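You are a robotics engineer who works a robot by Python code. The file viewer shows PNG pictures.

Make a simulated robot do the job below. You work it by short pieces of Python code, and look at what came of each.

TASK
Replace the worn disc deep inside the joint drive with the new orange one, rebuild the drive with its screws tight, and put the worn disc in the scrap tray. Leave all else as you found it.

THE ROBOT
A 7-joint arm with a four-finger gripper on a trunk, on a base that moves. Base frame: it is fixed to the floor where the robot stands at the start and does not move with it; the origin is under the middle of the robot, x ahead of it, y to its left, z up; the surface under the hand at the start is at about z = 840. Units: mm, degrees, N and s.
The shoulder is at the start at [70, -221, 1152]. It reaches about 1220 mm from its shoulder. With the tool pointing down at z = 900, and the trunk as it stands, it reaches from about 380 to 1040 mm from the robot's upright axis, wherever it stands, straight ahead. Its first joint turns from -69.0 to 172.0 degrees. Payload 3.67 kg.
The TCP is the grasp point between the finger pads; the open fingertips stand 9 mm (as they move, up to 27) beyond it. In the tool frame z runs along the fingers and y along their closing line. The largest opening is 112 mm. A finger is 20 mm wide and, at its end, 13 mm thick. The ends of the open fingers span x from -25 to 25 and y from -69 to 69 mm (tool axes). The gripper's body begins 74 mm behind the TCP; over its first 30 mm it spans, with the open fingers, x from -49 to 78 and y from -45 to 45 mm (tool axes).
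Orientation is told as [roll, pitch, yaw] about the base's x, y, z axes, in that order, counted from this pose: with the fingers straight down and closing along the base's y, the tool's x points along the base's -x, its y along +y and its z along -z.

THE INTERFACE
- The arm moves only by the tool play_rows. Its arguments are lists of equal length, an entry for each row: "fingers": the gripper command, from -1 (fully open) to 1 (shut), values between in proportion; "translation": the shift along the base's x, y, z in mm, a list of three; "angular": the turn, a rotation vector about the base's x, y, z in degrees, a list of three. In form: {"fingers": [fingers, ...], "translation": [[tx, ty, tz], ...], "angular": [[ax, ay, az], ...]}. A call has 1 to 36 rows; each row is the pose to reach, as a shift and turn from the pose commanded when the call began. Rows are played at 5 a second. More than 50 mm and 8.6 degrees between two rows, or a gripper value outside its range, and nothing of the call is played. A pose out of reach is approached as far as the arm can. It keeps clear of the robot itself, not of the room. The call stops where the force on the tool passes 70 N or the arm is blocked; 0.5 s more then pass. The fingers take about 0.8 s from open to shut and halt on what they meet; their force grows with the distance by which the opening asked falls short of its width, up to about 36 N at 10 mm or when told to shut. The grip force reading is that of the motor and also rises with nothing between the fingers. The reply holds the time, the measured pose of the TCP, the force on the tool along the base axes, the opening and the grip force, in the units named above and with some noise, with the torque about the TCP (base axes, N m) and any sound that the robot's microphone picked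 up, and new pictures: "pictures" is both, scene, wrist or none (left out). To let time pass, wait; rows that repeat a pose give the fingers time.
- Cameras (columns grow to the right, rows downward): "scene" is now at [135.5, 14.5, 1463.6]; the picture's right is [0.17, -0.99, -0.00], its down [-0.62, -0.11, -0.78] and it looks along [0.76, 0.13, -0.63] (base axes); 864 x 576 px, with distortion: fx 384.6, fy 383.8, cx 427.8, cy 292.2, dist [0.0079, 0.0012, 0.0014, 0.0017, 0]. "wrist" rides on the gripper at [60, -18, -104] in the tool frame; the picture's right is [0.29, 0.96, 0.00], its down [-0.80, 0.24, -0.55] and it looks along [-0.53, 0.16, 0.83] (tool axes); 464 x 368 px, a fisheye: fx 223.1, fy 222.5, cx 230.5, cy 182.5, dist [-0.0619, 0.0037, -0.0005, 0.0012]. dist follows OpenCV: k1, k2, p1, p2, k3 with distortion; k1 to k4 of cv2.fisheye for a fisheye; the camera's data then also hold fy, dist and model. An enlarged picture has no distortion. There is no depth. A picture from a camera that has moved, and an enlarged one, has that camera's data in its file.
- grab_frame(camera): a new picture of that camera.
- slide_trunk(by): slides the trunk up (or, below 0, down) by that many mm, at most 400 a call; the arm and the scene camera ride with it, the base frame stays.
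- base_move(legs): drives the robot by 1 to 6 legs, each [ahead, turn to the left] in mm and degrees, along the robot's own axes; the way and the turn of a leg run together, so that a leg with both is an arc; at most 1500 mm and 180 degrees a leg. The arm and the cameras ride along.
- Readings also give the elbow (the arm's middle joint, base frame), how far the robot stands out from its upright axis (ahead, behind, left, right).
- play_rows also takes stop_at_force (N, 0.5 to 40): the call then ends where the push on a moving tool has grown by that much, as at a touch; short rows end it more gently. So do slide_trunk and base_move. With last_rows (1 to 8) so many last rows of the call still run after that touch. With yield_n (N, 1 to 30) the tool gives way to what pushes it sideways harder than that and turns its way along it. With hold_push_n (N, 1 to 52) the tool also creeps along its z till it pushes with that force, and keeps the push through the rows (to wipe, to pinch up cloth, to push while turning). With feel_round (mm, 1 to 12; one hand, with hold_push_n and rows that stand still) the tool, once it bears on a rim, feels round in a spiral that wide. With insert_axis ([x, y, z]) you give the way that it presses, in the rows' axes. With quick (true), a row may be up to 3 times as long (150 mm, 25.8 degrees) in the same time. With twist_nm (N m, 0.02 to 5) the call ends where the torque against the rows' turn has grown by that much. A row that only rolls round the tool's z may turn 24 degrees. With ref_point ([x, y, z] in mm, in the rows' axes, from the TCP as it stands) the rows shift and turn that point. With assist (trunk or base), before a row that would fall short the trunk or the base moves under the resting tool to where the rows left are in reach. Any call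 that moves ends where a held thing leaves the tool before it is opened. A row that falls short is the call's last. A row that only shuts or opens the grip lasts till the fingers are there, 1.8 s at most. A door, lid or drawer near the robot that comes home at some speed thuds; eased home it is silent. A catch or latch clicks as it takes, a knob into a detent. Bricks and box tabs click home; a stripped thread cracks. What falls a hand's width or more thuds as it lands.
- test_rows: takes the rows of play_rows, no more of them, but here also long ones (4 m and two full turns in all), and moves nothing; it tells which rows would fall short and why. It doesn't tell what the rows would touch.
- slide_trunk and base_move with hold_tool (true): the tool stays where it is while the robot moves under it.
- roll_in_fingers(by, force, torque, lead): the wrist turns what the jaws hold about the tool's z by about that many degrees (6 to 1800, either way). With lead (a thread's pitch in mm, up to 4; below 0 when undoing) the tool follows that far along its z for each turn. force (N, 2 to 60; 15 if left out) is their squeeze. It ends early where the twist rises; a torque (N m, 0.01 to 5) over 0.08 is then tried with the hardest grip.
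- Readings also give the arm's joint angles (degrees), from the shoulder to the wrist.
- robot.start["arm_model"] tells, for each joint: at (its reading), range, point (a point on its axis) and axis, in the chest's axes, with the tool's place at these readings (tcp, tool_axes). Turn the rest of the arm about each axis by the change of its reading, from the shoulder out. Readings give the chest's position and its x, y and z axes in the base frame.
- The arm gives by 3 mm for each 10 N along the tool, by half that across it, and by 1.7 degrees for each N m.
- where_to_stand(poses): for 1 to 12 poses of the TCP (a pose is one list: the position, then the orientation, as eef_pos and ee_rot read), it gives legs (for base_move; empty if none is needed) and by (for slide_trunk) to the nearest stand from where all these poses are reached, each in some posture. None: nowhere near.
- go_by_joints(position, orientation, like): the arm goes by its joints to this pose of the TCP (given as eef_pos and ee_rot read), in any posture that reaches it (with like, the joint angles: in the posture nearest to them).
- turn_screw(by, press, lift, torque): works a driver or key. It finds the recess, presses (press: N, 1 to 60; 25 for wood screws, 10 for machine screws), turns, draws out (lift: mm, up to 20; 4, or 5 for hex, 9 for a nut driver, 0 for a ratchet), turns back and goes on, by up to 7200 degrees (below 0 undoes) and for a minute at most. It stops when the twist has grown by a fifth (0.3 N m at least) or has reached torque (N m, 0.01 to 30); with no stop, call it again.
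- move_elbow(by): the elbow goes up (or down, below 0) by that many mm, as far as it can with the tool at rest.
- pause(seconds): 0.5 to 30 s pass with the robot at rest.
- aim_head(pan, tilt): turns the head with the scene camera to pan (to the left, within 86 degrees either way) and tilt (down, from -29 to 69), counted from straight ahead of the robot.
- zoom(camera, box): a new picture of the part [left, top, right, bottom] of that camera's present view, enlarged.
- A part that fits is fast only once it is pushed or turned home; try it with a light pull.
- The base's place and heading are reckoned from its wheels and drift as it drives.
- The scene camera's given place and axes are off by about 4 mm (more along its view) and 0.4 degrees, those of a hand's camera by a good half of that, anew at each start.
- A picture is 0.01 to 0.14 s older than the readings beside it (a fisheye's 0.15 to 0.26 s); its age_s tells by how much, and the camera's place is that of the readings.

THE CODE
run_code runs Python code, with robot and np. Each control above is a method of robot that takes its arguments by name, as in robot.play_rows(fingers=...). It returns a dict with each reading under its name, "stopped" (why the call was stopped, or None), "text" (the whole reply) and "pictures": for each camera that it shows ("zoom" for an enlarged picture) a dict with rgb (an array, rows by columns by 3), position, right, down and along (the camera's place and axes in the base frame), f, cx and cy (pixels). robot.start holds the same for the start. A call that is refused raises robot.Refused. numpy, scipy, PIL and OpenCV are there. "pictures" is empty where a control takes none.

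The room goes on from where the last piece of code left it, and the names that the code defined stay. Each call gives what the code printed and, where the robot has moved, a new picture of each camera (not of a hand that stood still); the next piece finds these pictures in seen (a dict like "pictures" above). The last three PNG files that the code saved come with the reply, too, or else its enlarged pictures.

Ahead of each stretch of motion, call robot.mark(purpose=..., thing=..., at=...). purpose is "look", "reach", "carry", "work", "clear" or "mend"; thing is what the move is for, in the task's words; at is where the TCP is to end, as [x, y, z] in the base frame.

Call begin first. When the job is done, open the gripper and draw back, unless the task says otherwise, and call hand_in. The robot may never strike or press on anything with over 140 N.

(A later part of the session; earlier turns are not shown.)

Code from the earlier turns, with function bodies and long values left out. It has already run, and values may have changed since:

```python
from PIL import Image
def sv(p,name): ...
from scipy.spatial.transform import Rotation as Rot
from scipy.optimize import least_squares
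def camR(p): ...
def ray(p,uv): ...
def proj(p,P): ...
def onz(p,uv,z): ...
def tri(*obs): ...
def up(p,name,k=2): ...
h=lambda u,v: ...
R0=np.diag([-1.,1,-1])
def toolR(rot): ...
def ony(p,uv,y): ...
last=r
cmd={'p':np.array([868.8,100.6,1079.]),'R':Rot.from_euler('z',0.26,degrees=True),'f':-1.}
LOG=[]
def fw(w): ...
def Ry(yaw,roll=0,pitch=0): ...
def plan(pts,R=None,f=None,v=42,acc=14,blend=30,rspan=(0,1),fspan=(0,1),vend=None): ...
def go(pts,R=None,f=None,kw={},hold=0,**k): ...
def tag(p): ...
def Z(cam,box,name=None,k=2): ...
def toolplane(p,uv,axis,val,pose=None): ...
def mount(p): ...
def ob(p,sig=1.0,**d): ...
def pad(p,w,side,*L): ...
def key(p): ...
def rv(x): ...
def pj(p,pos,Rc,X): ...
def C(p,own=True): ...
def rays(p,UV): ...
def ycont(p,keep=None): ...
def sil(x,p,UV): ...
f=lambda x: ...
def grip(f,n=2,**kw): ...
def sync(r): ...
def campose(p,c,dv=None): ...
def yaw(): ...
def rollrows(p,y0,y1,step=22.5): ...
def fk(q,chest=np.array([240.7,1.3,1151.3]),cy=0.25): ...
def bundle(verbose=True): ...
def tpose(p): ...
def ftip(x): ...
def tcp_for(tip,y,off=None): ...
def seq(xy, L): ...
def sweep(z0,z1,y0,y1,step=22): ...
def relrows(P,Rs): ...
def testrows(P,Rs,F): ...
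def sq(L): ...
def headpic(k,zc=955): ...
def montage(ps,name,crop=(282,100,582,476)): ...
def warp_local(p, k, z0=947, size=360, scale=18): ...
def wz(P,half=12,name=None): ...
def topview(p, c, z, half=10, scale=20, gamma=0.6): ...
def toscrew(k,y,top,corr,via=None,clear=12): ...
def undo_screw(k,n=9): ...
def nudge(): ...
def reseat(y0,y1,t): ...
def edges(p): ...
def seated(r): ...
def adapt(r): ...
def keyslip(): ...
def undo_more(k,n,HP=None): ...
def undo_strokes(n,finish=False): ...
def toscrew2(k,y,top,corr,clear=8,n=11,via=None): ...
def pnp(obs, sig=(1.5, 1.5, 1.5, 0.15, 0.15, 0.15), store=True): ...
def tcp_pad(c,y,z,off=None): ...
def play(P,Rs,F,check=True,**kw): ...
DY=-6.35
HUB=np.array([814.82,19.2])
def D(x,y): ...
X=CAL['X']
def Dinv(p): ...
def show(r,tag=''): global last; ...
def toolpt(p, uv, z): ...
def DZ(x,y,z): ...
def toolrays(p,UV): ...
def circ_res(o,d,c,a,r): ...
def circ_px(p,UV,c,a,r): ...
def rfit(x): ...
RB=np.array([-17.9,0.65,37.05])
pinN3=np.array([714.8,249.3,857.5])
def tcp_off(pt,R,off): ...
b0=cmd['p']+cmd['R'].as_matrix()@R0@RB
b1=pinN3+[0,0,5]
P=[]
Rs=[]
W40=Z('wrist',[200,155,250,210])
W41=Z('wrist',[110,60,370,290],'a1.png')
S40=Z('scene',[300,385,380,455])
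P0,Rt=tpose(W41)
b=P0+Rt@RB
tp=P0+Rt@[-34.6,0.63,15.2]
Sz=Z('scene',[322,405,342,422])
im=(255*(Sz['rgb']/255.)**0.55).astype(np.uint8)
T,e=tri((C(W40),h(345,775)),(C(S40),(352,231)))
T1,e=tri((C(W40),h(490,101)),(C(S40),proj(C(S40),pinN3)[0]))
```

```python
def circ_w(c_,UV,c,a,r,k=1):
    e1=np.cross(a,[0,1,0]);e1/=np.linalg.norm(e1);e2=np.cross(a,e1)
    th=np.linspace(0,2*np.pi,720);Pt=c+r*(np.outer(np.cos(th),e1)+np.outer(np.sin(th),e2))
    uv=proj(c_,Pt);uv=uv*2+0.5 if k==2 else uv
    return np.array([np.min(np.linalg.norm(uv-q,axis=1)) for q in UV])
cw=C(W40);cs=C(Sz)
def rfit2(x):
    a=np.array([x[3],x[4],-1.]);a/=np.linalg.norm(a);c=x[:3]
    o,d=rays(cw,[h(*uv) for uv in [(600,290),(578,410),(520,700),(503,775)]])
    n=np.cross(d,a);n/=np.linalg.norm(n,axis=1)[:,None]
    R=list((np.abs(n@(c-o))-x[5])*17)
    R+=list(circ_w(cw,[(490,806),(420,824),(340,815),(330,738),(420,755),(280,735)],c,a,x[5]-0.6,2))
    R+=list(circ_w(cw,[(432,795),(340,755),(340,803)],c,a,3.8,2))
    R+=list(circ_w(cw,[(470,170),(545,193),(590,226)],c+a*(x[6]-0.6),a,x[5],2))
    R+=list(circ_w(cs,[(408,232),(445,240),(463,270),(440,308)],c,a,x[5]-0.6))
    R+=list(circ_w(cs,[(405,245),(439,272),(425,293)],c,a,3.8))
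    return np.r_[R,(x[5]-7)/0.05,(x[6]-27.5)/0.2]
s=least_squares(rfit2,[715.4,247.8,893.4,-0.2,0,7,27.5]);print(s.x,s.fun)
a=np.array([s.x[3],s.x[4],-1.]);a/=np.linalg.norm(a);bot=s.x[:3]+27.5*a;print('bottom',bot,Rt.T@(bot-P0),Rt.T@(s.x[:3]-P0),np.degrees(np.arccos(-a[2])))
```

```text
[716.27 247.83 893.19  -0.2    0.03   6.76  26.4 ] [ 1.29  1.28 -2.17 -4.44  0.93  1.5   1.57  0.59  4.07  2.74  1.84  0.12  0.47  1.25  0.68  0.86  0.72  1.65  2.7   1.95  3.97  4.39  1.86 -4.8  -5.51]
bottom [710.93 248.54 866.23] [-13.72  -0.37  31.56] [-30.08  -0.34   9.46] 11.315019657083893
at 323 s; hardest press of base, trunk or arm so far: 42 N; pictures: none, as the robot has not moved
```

```python
p=cmd['p']+[3.2,0.8,0]
r=play([p-[0,0,2],p-[0,0,5],p-[0,0,7.5],p-[0,0,9.5],p-[0,0,11],p-[0,0,12.5]],[cmd['R']]*6,[cmd['f']]*6,stop_at_force=3)
W42=Z('wrist',[200,145,250,210]);im=(255*(W42['rgb']/255.)**0.55).astype(np.uint8);Image.fromarray(im).resize((928,928),Image.LANCZOS).save('a2.png')
Sz2=Z('scene',[322,405,342,422]);im=(255*(Sz2['rgb']/255.)**0.55).astype(np.uint8);Image.fromarray(im).save('a3.png')
```

```text
t 324.3 cmd [686.24 252.98 876.01] [  0.   -25.    -6.35] err [0.26 0.22 1.89] rot [0.5, -25.0, -6.7] F [-0.6, 0.0, -0.1] M [-0.04, 0.0, -0.03] w 13.1 g 19.4 q1,6,7 [112.7, -74.4, 137.9] elbow [784.3, -96.2, 1333.5]
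at 324 s; hardest press of base, trunk or arm so far: 42 N; pictures: scene, wrist, a2.png, a3.png
```

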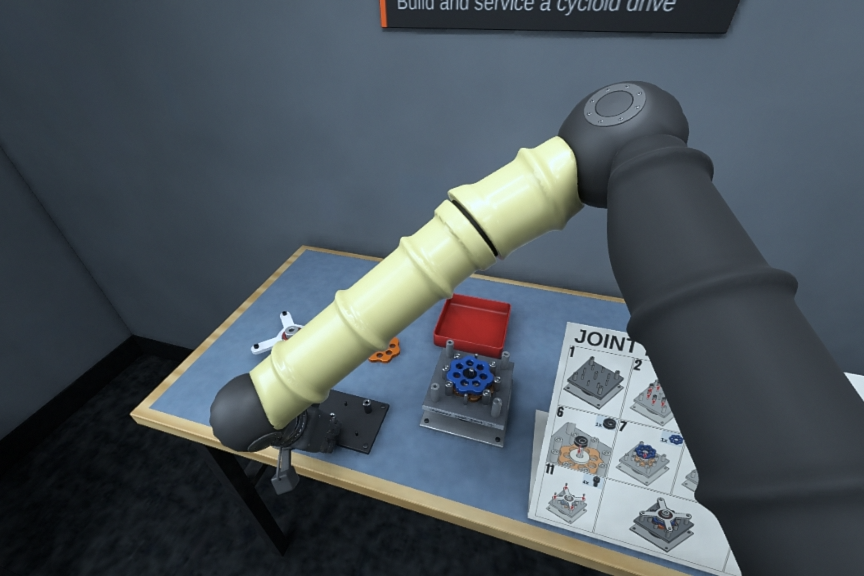

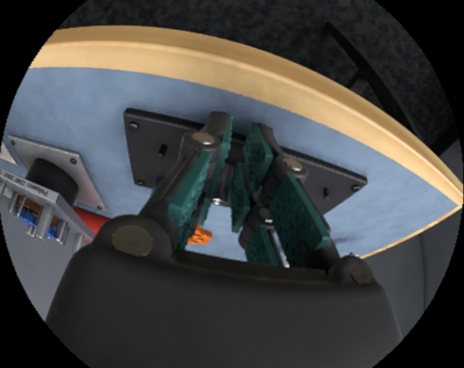

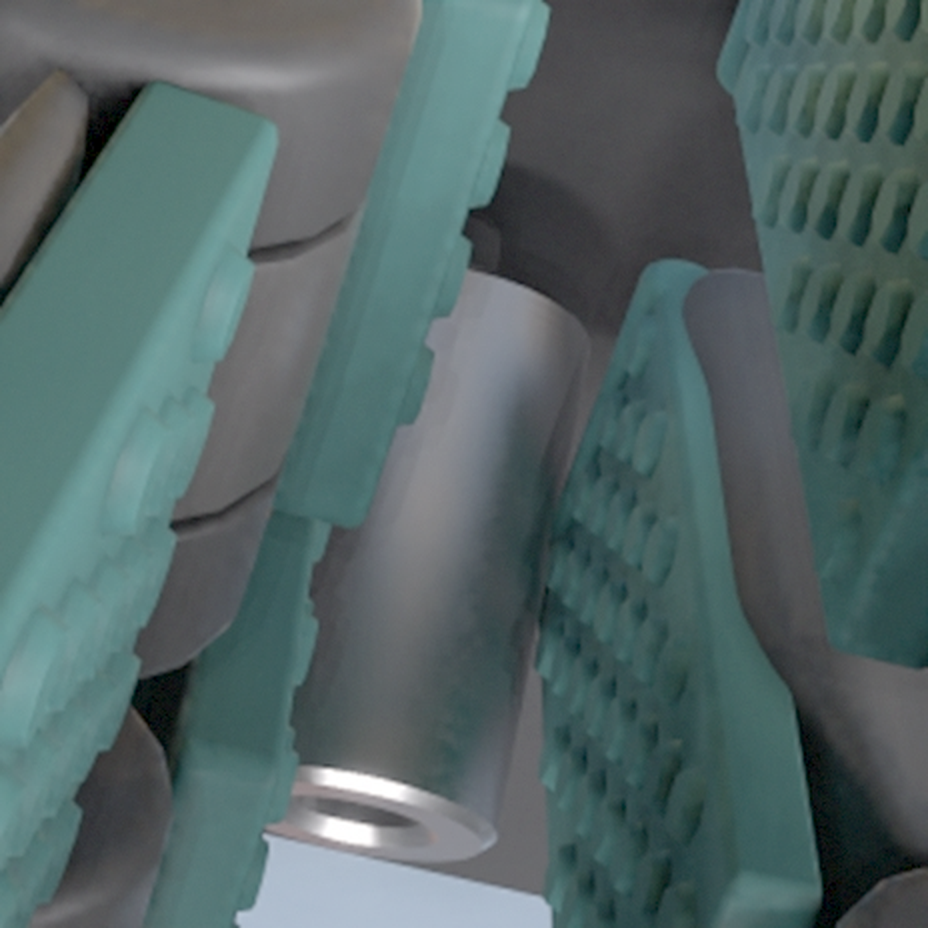

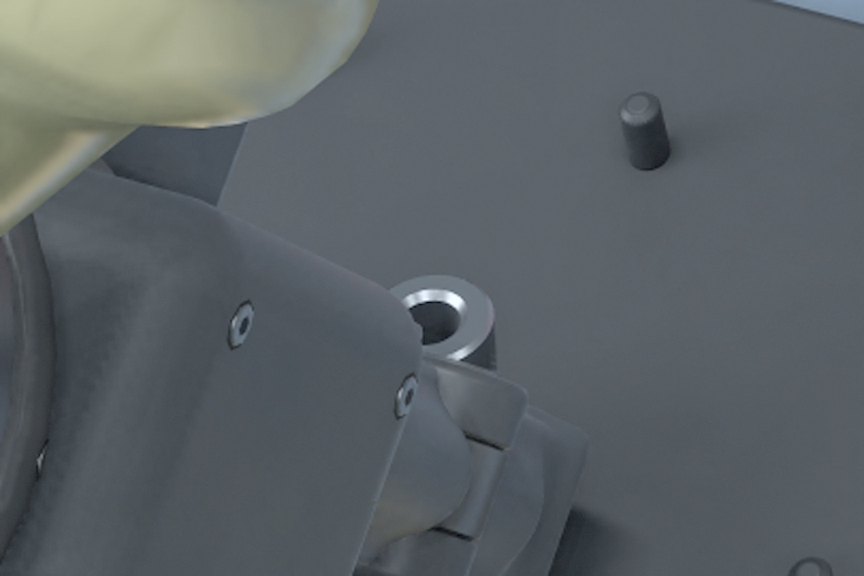

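```python
p=cmd['p'].copy()
r=play([p-[0,0,1],p-[0,0,2],p-[0,0,3],p-[0,0,4]],[cmd['R']]*4,[cmd['f']]*4,stop_at_force=2.5)
Sz2=Z('scene',[322,405,342,422]);im=(255*(Sz2['rgb']/255.)**0.55).astype(np.uint8);Image.fromarray(im).save('a3.png')
W42=Z('wrist',[200,145,250,210]);im=(255*(W42['rgb']/255.)**0.55).astype(np.uint8);Image.fromarray(im).resize((928,928),Image.LANCZOS).save('a2.png')
```

```text
t 325.5 cmd [686.24 252.98 874.7 ] [  0.   -25.    -6.35] err [-0.54 -0.18  0.  ] rot [0.5, -25.0, -6.7] F [0.2, -1.2, 0.2] M [-0.03, -0.01, 0.0] w 13.1 g 20.3 q1,6,7 [112.6, -74.3, 138.1] elbow [786.0, -98.3, 1331.4]
   | stopped in row 4: the force on the tool changed by as much as was asked; the commanded pose now lies on the row's line, as far along as the tool got
at 326 s; hardest press of base, trunk or arm so far: 42 N; pictures: scene, wrist, a3.png, a2.png
```

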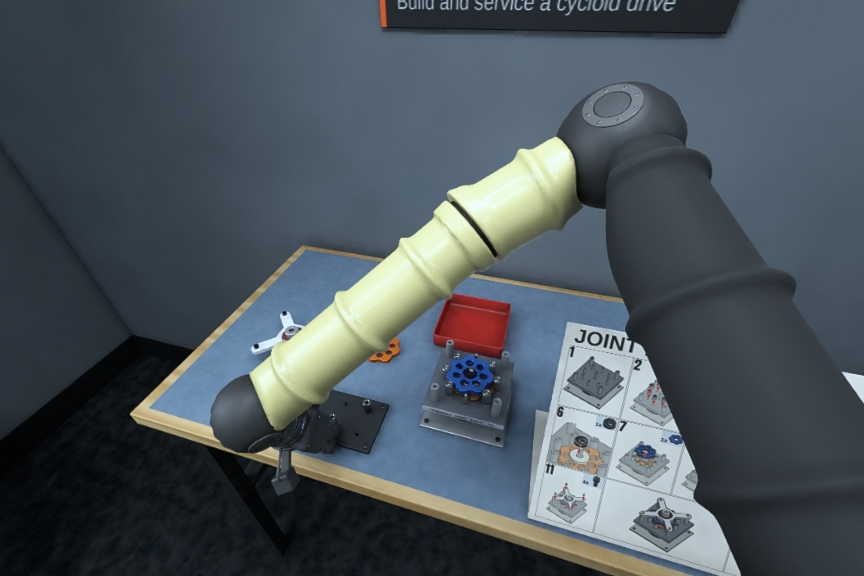

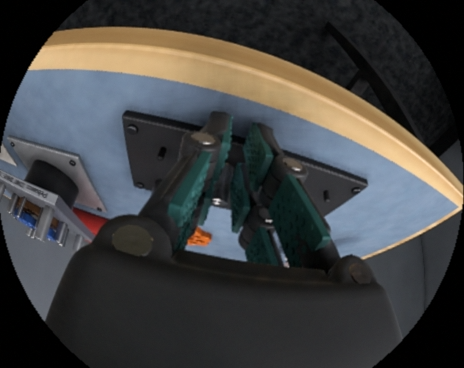

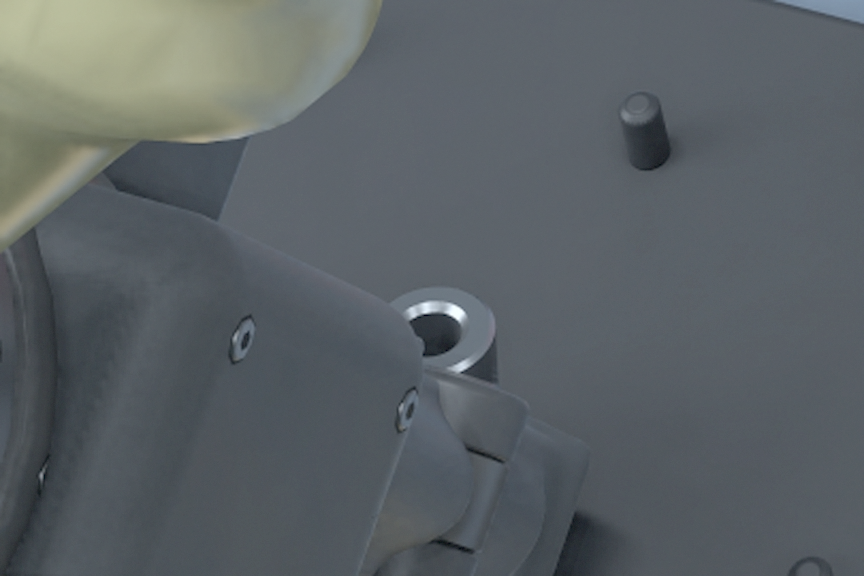

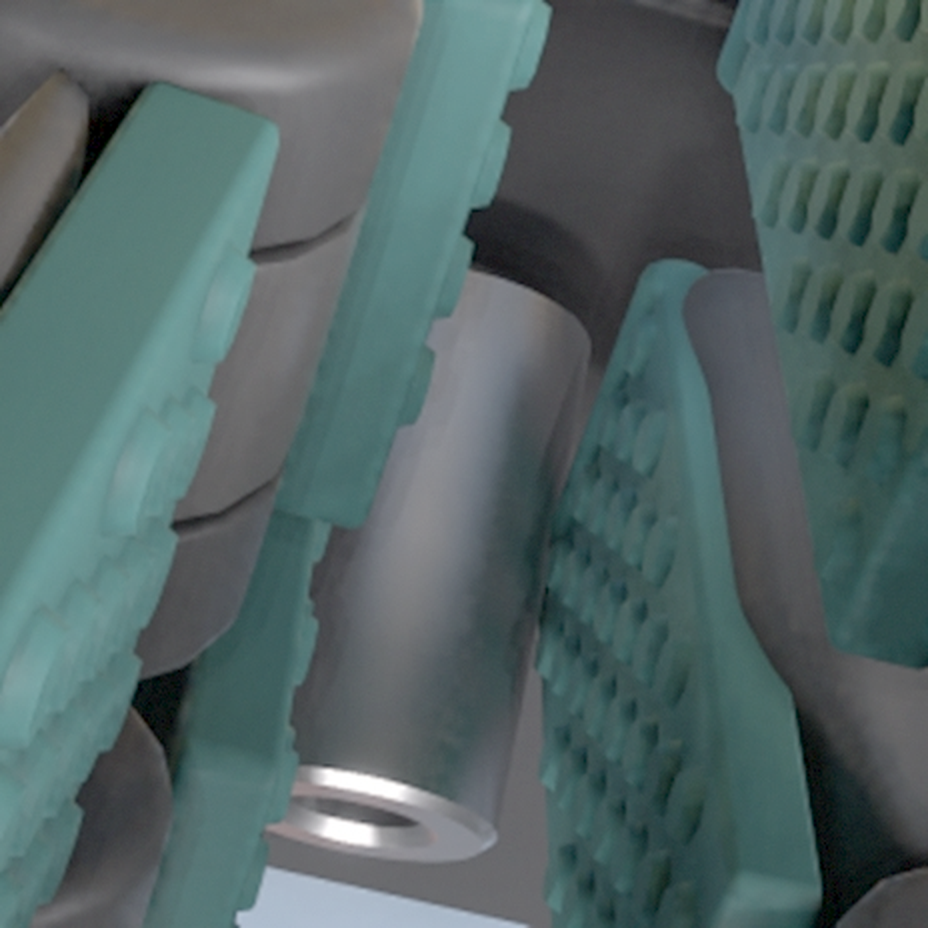

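```python
p=cmd['p']+[0,0,0.6]
r=play([p]*3,[cmd['R']]*3,[fw(13),fw(20),fw(24)])
Sz2=Z('scene',[322,405,342,422]);im=(255*(Sz2['rgb']/255.)**0.55).astype(np.uint8);Image.fromarray(im).save('a3.png')
W42=Z('wrist',[190,135,260,215]);im=(255*(W42['rgb']/255.)**0.55).astype(np.uint8);Image.fromarray(im).resize((928,928),Image.LANCZOS).save('a2.png')
```

```text
t 326.7 cmd [686.24 252.98 875.3 ] [  0.   -25.    -6.35] err [-0.44 -1.98 -0.4 ] rot [0.1, -25.1, -6.5] F [-0.2, 1.0, 0.7] M [-0.01, -0.01, -0.01] w 23.5 g 0.2 q1,6,7 [112.7, -74.4, 137.8] elbow [784.7, -97.1, 1336.0]
   | mean force: [-0.29, -0.14, 0.44]
at 327 s; hardest press of base, trunk or arm so far: 42 N; pictures: scene, wrist, a3.png, a2.png
```

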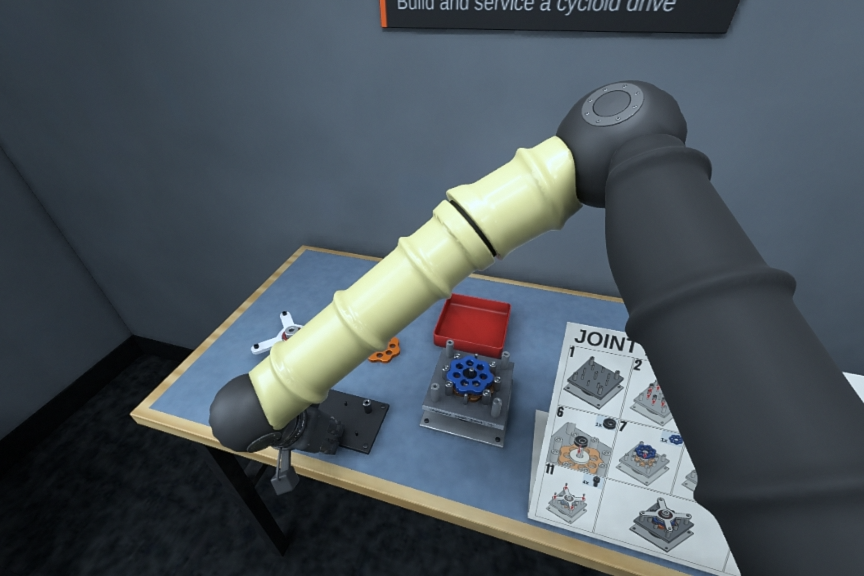

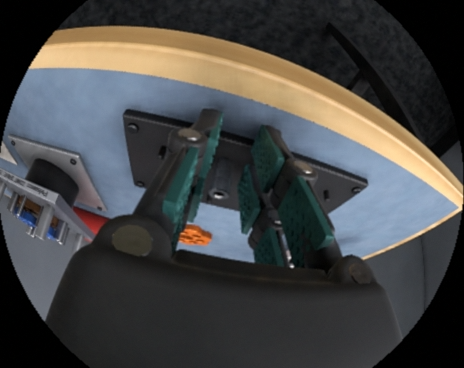

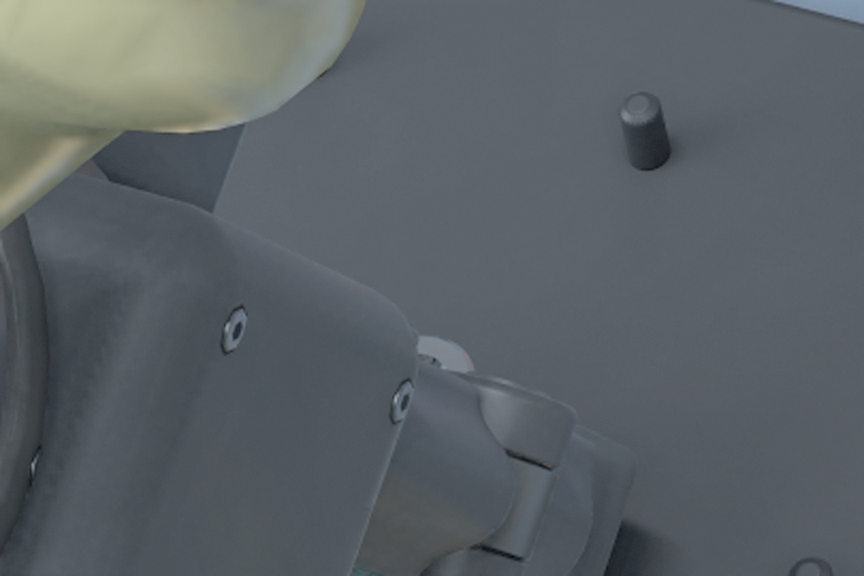

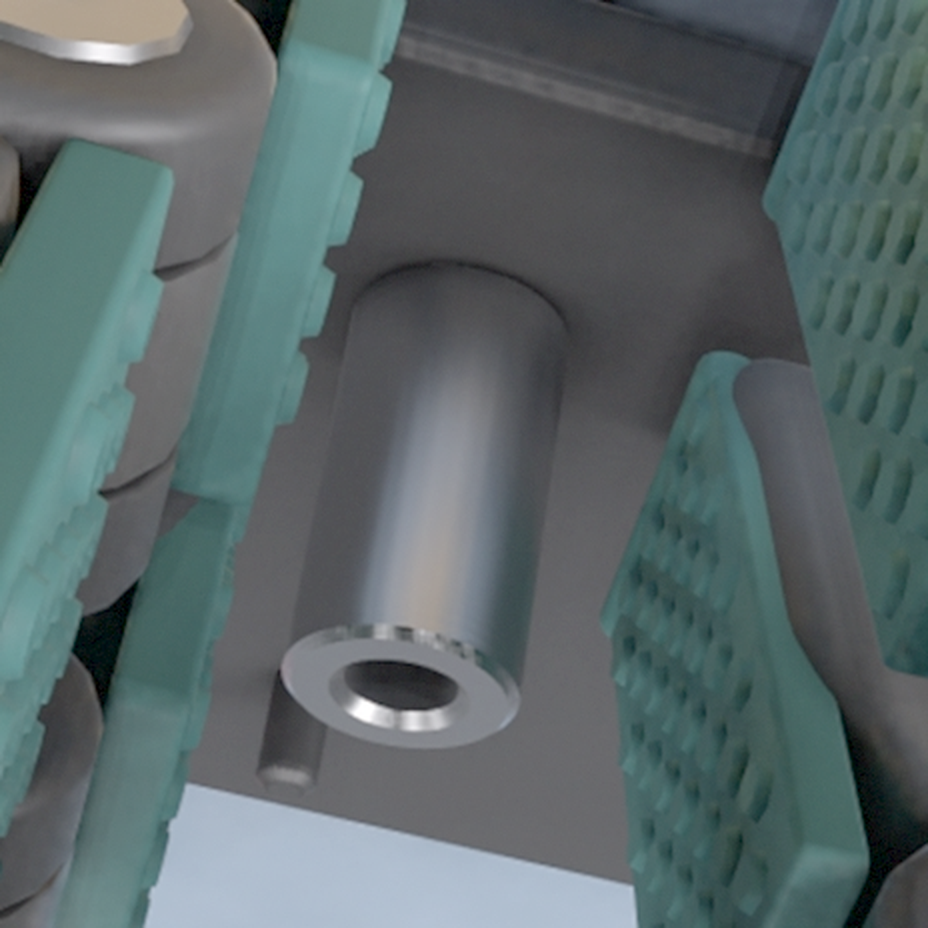

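```python
def jac(q):
    p,R,_=fk(q);J=np.zeros((6,7))
    for i in range(7):
        d=np.zeros(7);d[i]=0.01;p2,R2,_=fk(q+d)
        J[:3,i]=(p2-p)/1000/np.radians(0.01);J[3:,i]=Rot.from_matrix(R2@R.T).as_rotvec()/np.radians(0.01)
    return p,R,J
def simq(q,P,Rs,W=np.ones(7)):
    q=np.array(q,float);out=[]
    for p,R in zip(P,Rs):
        for it in range(6):
            pc,Rc,J=jac(q);e=np.r_[(p-pc)/1000,Rot.from_matrix(R.as_matrix()@R0@Rc.T).as_rotvec()]
            q=q+np.degrees(W*(np.linalg.pinv(J*W)@e))*(0.5 if it<3 else 1)
        out.append(q.copy())
    return out
def interp(a,b,n=12):
    Ra=Rot.from_euler('xyz',a[1],degrees=True);Rb=Rot.from_euler('xyz',b[1],degrees=True);v=(Rb*Ra.inv()).as_rotvec()
    return [a[0]+(b[0]-a[0])*t for t in np.linspace(0,1,n)],[Rot.from_rotvec(v*t)*Ra for t in np.linspace(0,1,n)]
for i in range(len(LOG)-22,len(LOG)-1):
    a,b=LOG[i],LOG[i+1]
    if np.linalg.norm(a[0]-b[0])>50:
        q=simq(a[5],*interp(a,b))[-1];print(np.round(q,0),np.array(b[5]),fk(q)[2][3],fk(b[5])[2][3])
BY=DY+90
P,Rs,F=plan([cmd['p']+[-15,0,45],[720,230,1000],[*tcp_pad(D(0,0),BY,0)[:2],1005],[*tcp_pad(D(0,0),BY,0)[:2],975]],Ry(BY),fw(92),blend=[20,60,22],rspan=(0.1,0.9))
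Q=simq(last['joint angles'],P,Rs)
for q in Q[::3]+[Q[-1]]: print(np.round(q),fk(q)[2][3])
```

```text
[126. -26.  45.  73. -28. -55.  71.] [117.4 -19.8  56.9  73.3 -48.1 -62.3  81.1] [ 691.86   36.74 1399.07] [ 744.96  -12.82 1354.09]
[130.  18.  47. 113. -58. -54.  76.] [129.9  18.5  47.8 112.6 -59.  -55.3  76.4] [ 710.97 -352.43 1458.92] [ 712.73 -357.28 1454.47]
[126.  -2.  53. 111. -60. -47.  96.] [126.9  -3.2  52.4 110.9 -58.2 -46.   94.6] [ 744.1  -166.08 1437.31] [ 738.52 -159.88 1444.39]
[137.  14.  47. 129. -61. -45.  90.] [136.5  15.2  47.8 128.6 -61.3 -46.4  91. ] [ 677.19 -321.23 1508.8 ] [ 680.07 -328.3  1503.73]
[127.  -8.  56. 110. -58. -46. 100.] [128.3  -9.1  54.5 110.  -55.8 -44.5  98.3] [ 732.16 -114.28 1440.71] [ 723.41 -106.25 1450.11]
[153. -31.  54. 121. -74. -29. 135.] [ 113.8   -9.4   68.9  120.6 -100.4  -74.6  137.8] [ 523.69   73.22 1526.84] [ 780.58  -99.05 1344.18]
[ 113.  -10.   68.  120. -101.  -74.  138.] [ 783.32  -96.52 1335.73]
[116.  -7.  73. 122. -97. -75. 129.] [ 776.59 -123.53 1366.35]
[117.   4.  76. 122. -90. -72.  94.] [ 780.03 -219.84 1379.95]
[115.  16.  76. 123. -85. -71.  59.] [ 779.47 -322.52 1356.81]
[112.  25.  77. 122. -78. -75.  24.] [ 766.97 -402.6  1327.06]
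[110.  30.  76. 121. -77. -78.   3.] [ 753.94 -450.1  1302.81]
[109.  30.  75. 121. -78. -77.   4.] [ 756.69 -449.5  1295.45]
at 327 s; hardest press of base, trunk or arm so far: 42 N; pictures: none, as the robot has not moved
```

```python
PADC=np.array([-1.0,0.1,0])
def ext(w): return 27.2-(58-np.sqrt(58**2-((w-28)/2)**2))
BG=tcp_pad(D(-0.1,0),BY,938.8)
robot.mark(purpose='reach',thing='blue disc',at=[float(v) for v in BG])
r=go([cmd['p']+[-10,0,50],[720,230,1000],[BG[0],BG[1],1008],[BG[0],BG[1],985]],R=Ry(BY),f=fw(90),blend=[20,60,20],rspan=(0.1,0.9),fspan=(0.2,0.9))
r=robot.move_elbow(by=float(min(400,1585-r['elbow'][2])));show(r)
W43=Z('wrist',[130,40,350,260],'a1.png')
S43=Z('scene',[415,315,535,425],'a2.png')
```

```text
t 330.6 cmd [814.71  18.21 985.  ] [ 0.    0.   83.65] err [-0.41 -0.11  1.4 ] rot [-0.1, 0.0, 83.6] F [0.6, 0.0, 0.5] M [-0.01, -0.01, 0.01] w 89.8 g 0.1 q1,6,7 [110.0, -77.7, 3.4] elbow [755.4, -450.7, 1300.9]
t 333.2 cmd [814.71  18.21 985.  ] [ 0.    0.   83.65] err [-0.41  0.69  0.4 ] rot [-0.1, -0.1, 83.6] F [0.7, 0.8, -0.5] M [0.0, -0.03, -0.02] w 89.8 g 0.2 q1,6,7 [148.5, -35.7, -32.0] elbow [607.0, -213.8, 1577.9]
at 333 s; hardest press of base, trunk or arm so far: 42 N; pictures: scene, wrist, a1.png, a2.png
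```

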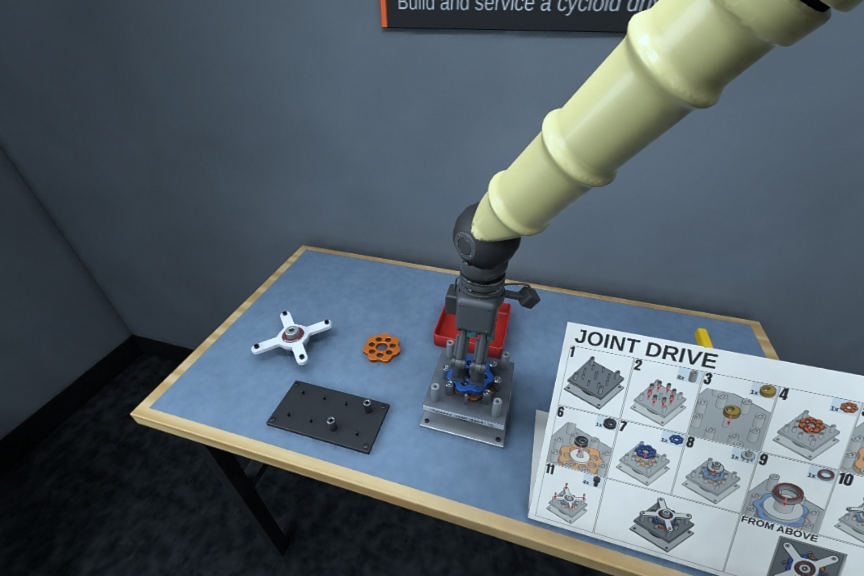

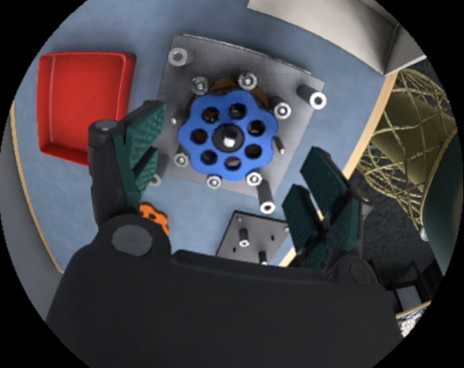

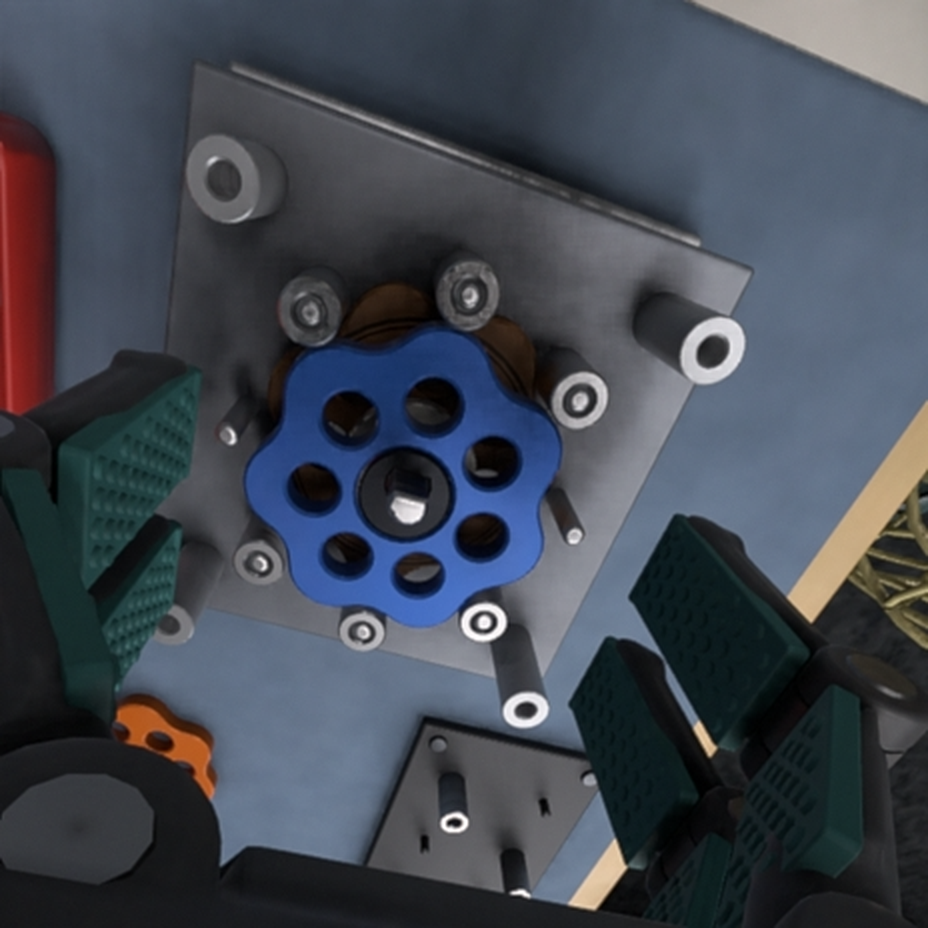

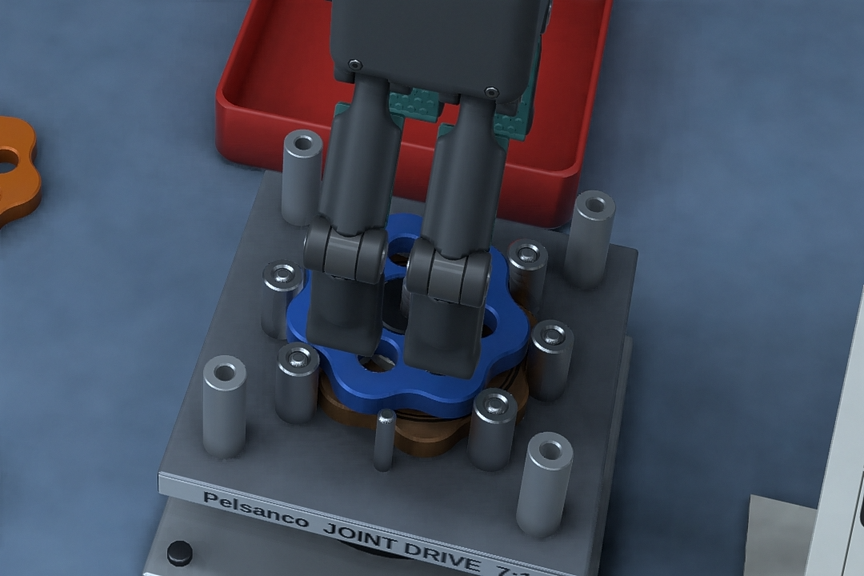

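```python
RZ=927.3;OZ=937.6;s45=46/np.sqrt(2)
DP={'rF':DZ(46,0,RZ),'rN':DZ(-46,0,RZ),'rL':DZ(0,46,RZ),'rR':DZ(0,-46,RZ),'rFL':DZ(s45,s45,RZ),'rFR':DZ(s45,-s45,RZ),'rNL':DZ(-s45,s45,RZ),'rNR':DZ(-s45,-s45,RZ),
    'oFL':DZ(52,52,OZ),'oFR':DZ(52,-52,OZ),'oNL':DZ(-52,52,OZ),'oNR':DZ(-52,-52,OZ)}
def dpnp(p,sig=(1.5,1.5,1.5,.12,.12,.12),**d): return pnp([(p,DP[k] if k in DP else X[k],uv) for k,uv in d.items()],sig=sig)
dv=dpnp(W43,oFR=(223,179),oNR=(712,350),oNL=(525,709),rFR=(310,313),rR=(468,295),rNR=(579,400),rNL=(484,622),rL=(362,632),rFL=(259,564),plNL=(547,683))
S44=Z('scene',[445,360,495,410]);im=(255*(S44['rgb']/255.)**0.6).astype(np.uint8);Image.fromarray(im).save('a2.png')
P0,Rt=tpose(W43);c=C(S44)
for x in (-26,-6,4,24):
    print(x,proj(c,P0+Rt@[x,45+13,ext(90)-2]),proj(c,P0+Rt@[x,45,ext(90)]))
print('pin',proj(c,DP['rN']))
```

```text
pnp [-0.82 -0.24  0.58  0.08 -0.15 -0.29] rms px 1.2393173377523274
-26 [[210.72 237.81]] [[232.85 175.01]]
-6 [[352.22 271.62]] [[372.01 207.77]]
4 [[423.75 288.72]] [[442.36 224.33]]
24 [[568.44 323.29]] [[584.61 257.81]]
pin [[389.42 392.11]]
at 333 s; hardest press of base, trunk or arm so far: 42 N; pictures: a2.png
```

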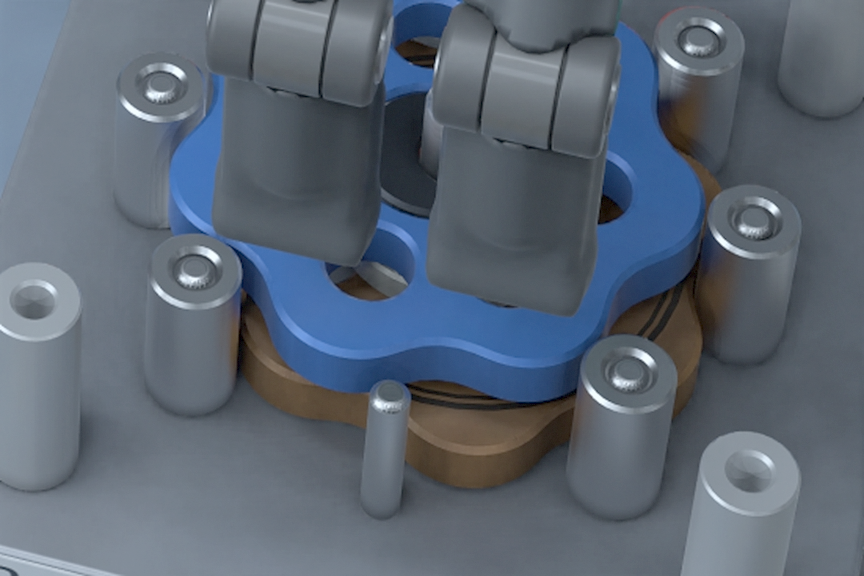

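```python
PADC=np.array([-0.4,0.1,0])
BG=tcp_pad(D(-0.1,0),BY,938.8)-dv[:3];print(BG)
r=go([[BG[0],BG[1],960],BG],f=fw(87),v=14,acc=5,blend=4,kw=dict(stop_at_force=6))
if not r['stopped']:
    W44=Z('wrist',[130,60,350,280])
    r=grip(fw(72),3)
    W45=Z('wrist',[130,60,350,280],'a1.png')
    S45=Z('scene',[425,345,515,425],'a2.png')
```

```text
[815.6   19.05 938.22]
t 335.8 cmd [815.6   19.05 938.22] [ 0.    0.   83.65] err [-0.9  -1.05  2.78] rot [0.1, 0.0, 83.6] F [-0.4, 0.8, -0.6] M [0.02, -0.01, 0.01] w 87.7 g 0.1 q1,6,7 [144.9, -30.9, -30.9] elbow [637.5, -186.1, 1555.7]
t 336.7 cmd [815.6   19.05 938.22] [ 0.    0.   83.65] err [-0.6  -1.25  2.58] rot [0.1, 0.0, 83.6] F [0.7, 0.3, 0.2] M [0.01, 0.02, -0.01] w 80.8 g 29.8 q1,6,7 [144.8, -30.9, -31.0] elbow [635.9, -186.5, 1556.6]
   | mean force: [-0.14, -0.18, -0.13]
at 337 s; hardest press of base, trunk or arm so far: 42 N; pictures: scene, wrist, a1.png, a2.png
```

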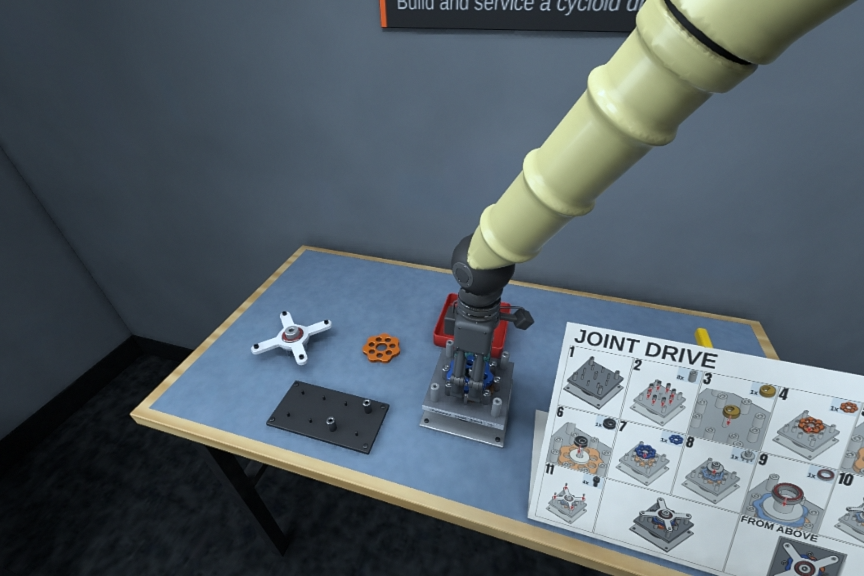

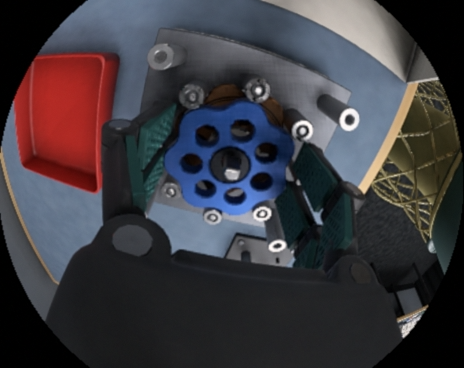

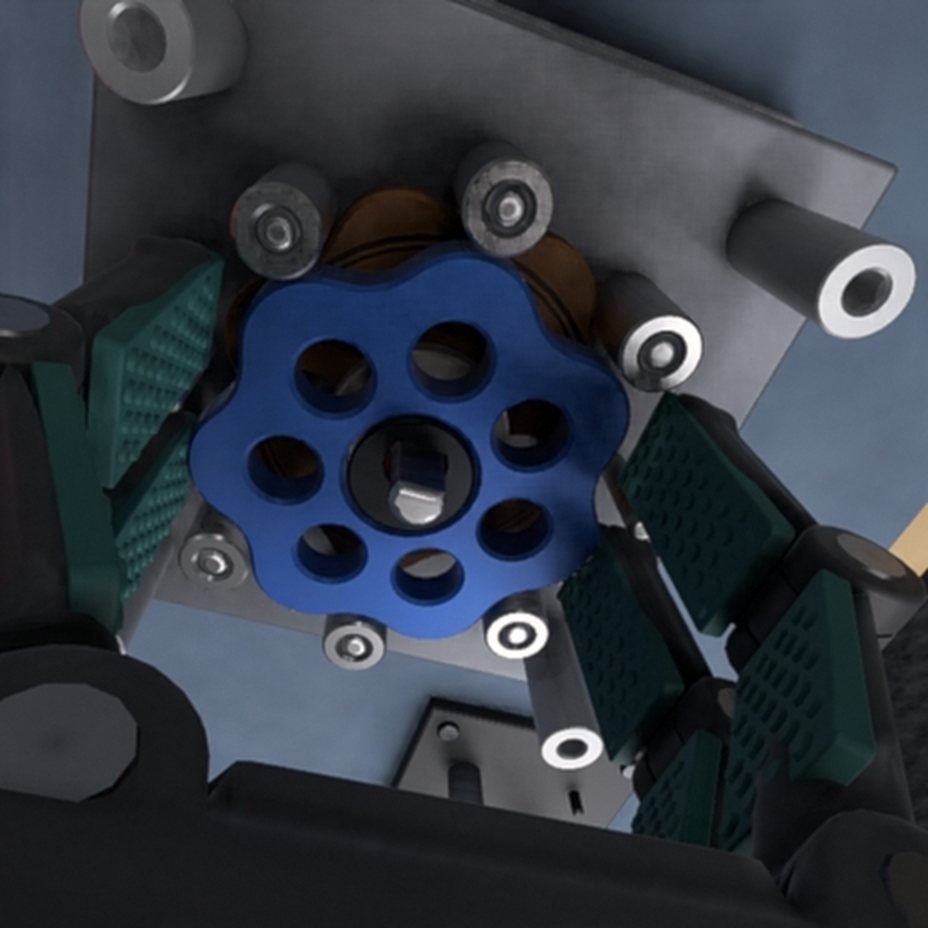

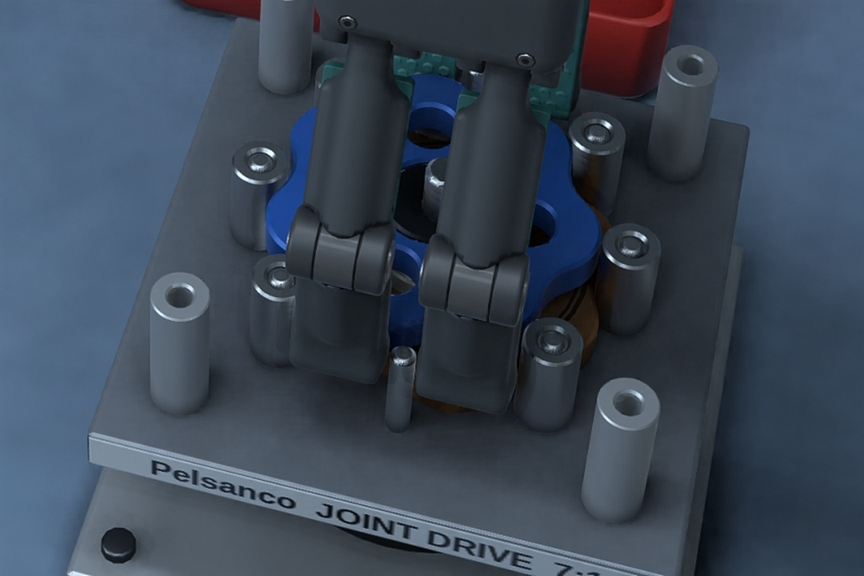

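```python
dv=dpnp(W45,sig=(2,2,2,.12,.12,.12),oNR=(867,290),oNL=(572,748),rFR=(278,232),rR=(510,208),rNR=(661,353),rNL=(517,635),rL=(354,647),rFL=(212,563),oFR=(136,38))
P0,Rt=tpose(W45);print(P0,'tips z',P0[2]-ext(80.8))
Image.fromarray(topview(C(W45),HUB,926.5,half=55,scale=9,gamma=0.7)).save('a3.png')
```

```text
pnp [-0.22  0.08  0.92 -0.03  0.04  0.06] rms px 0.4059269615873147
[815.37  19.12 939.14] tips z 918.2986893822095
at 337 s; hardest press of base, trunk or arm so far: 42 N; pictures: a3.png
```

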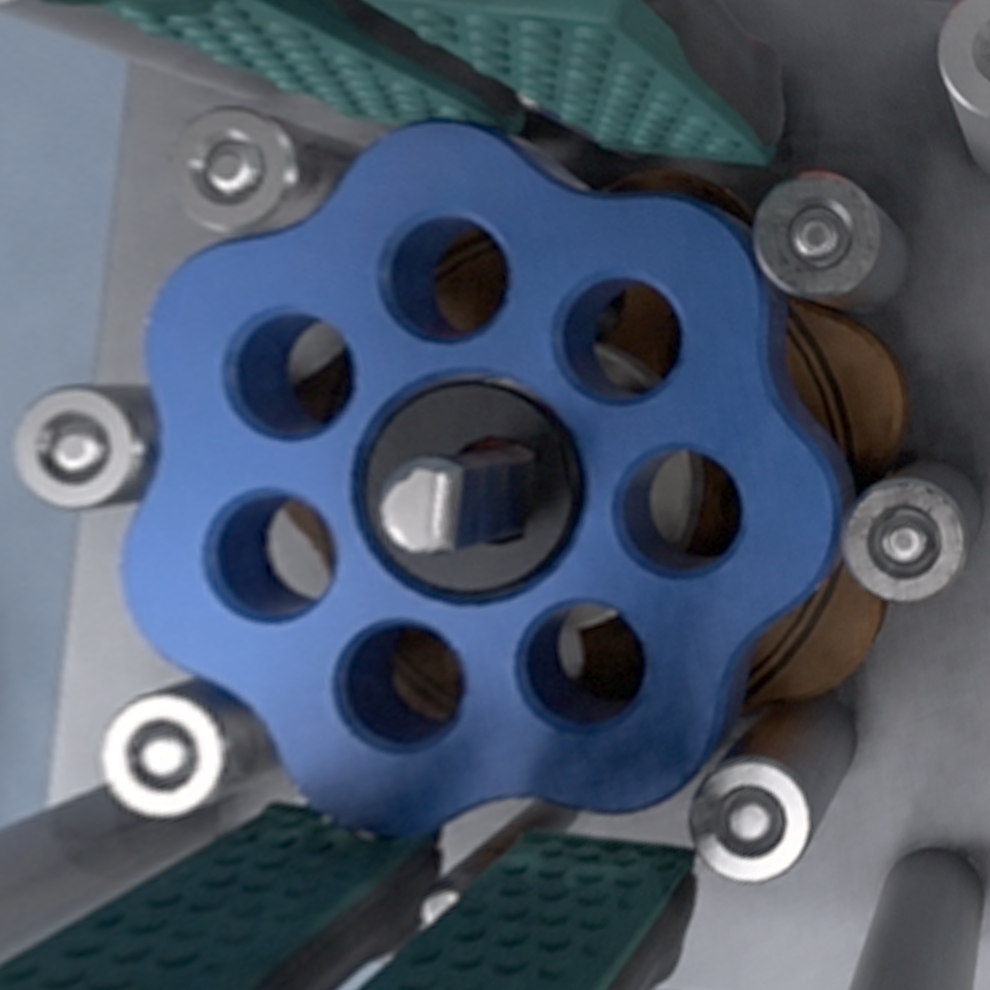

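```python
BLUE_XY=np.array([1030.,330.])
robot.mark(purpose='carry',thing='blue disc',at=[1030,330,863])
r=go([BG+[0,0,38]],f=fw(69),v=6,acc=3,fspan=(0,0.05),kw=dict(stop_at_force=8))
W46=Z('wrist',[130,60,350,280],'a1.png')
S46=Z('scene',[425,335,515,415],'a2.png')
```

```text
t 339.1 cmd [815.6   19.05 976.22] [ 0.    0.   83.65] err [-1.4   0.25  1.68] rot [0.1, 0.0, 83.6] F [0.7, 0.0, -1.6] M [-0.01, -0.02, -0.02] w 80.8 g 30.2 q1,6,7 [147.7, -35.0, -31.9] elbow [615.1, -208.3, 1574.8]
at 339 s; hardest press of base, trunk or arm so far: 42 N; pictures: scene, wrist, a1.png, a2.png
```

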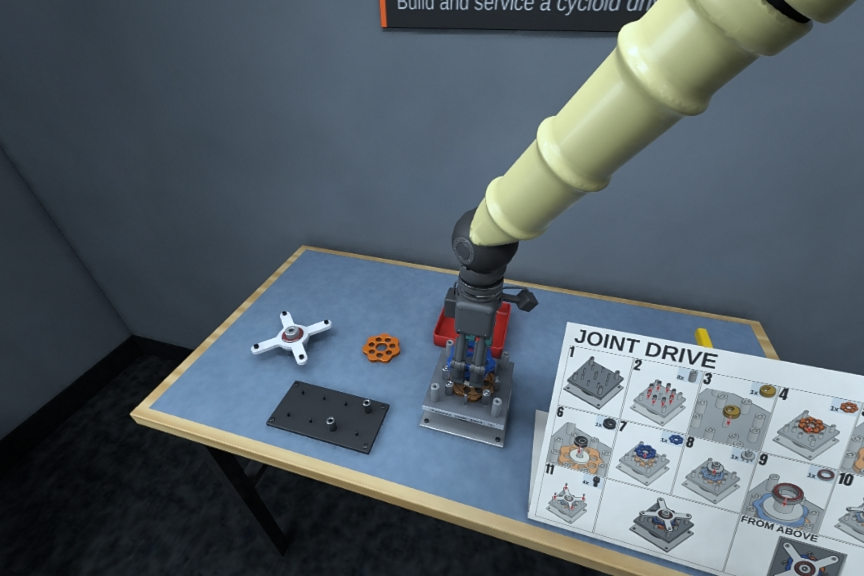

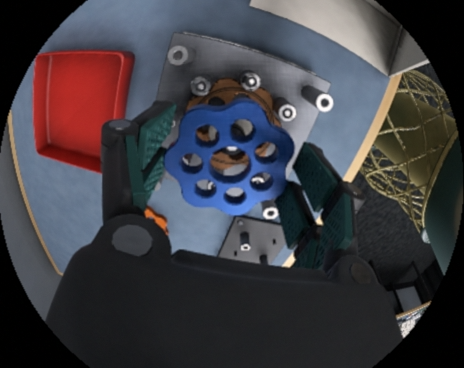

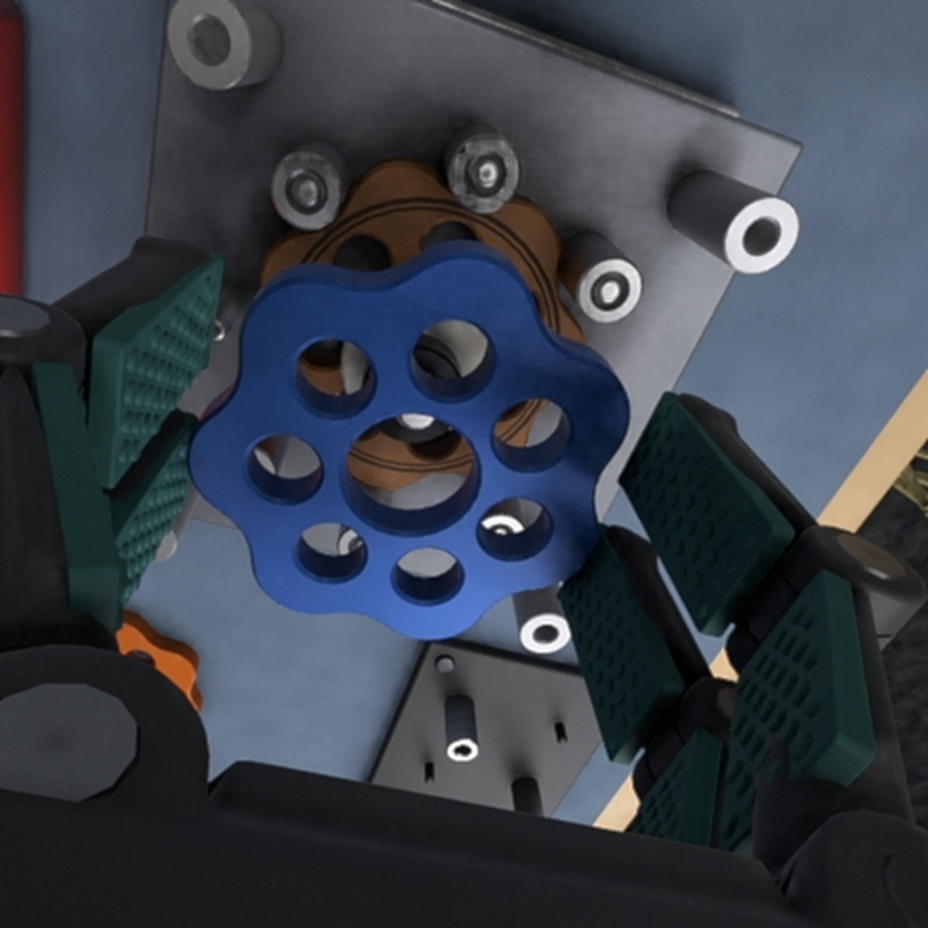

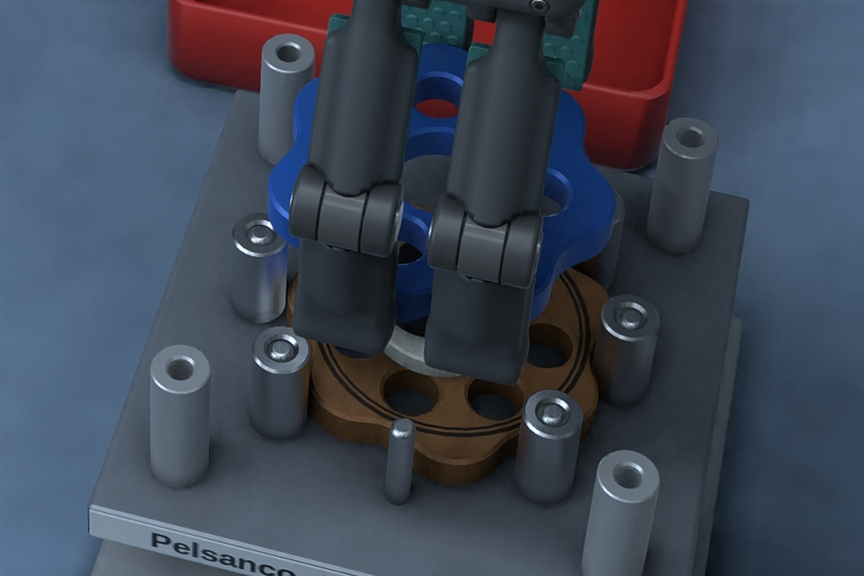

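```python
BP=np.array([1025.,325.])
r=go([[*BP,985],[*BP,872]],v=40,acc=11,blend=75)
r=go([[*BP,857]],v=2,acc=2,kw=dict(stop_at_force=3))
W47=Z('wrist',[130,60,350,280],'a1.png')
S47=Z('scene',[440,350,502,410],'a2.png')
Image.fromarray(topview(C(S47),HUB,911,half=55,scale=9,gamma=0.7)).save('a3.png')
```

```text
t 342.9 cmd [1025.  325.  872.] [ 0.    0.   83.65] err [-0.1 -0.9  0.9] rot [0.1, 0.0, 83.6] F [0.2, 0.4, -0.1] M [-0.01, -0.01, 0.02] w 80.8 g 29.5 q1,6,7 [111.3, -61.2, -26.3] elbow [773.8, -28.5, 1303.2]
t 344.9 cmd [1025.   325.   862.5] [ 0.    0.   83.65] err [0.5 0.4 0. ] rot [0.1, 0.0, 83.6] F [0.5, -0.3, -0.3] M [-0.03, -0.02, 0.01] w 80.8 g 29.7 q1,6,7 [110.7, -60.6, -26.3] elbow [770.7, -25.5, 1298.0]
   | stopped in row 8: the force on the tool changed by as much as was asked; the commanded pose now lies on the row's line, as far along as the tool got
at 345 s; hardest press of base, trunk or arm so far: 42 N; pictures: scene, wrist, a1.png, a2.png, a3.png
```

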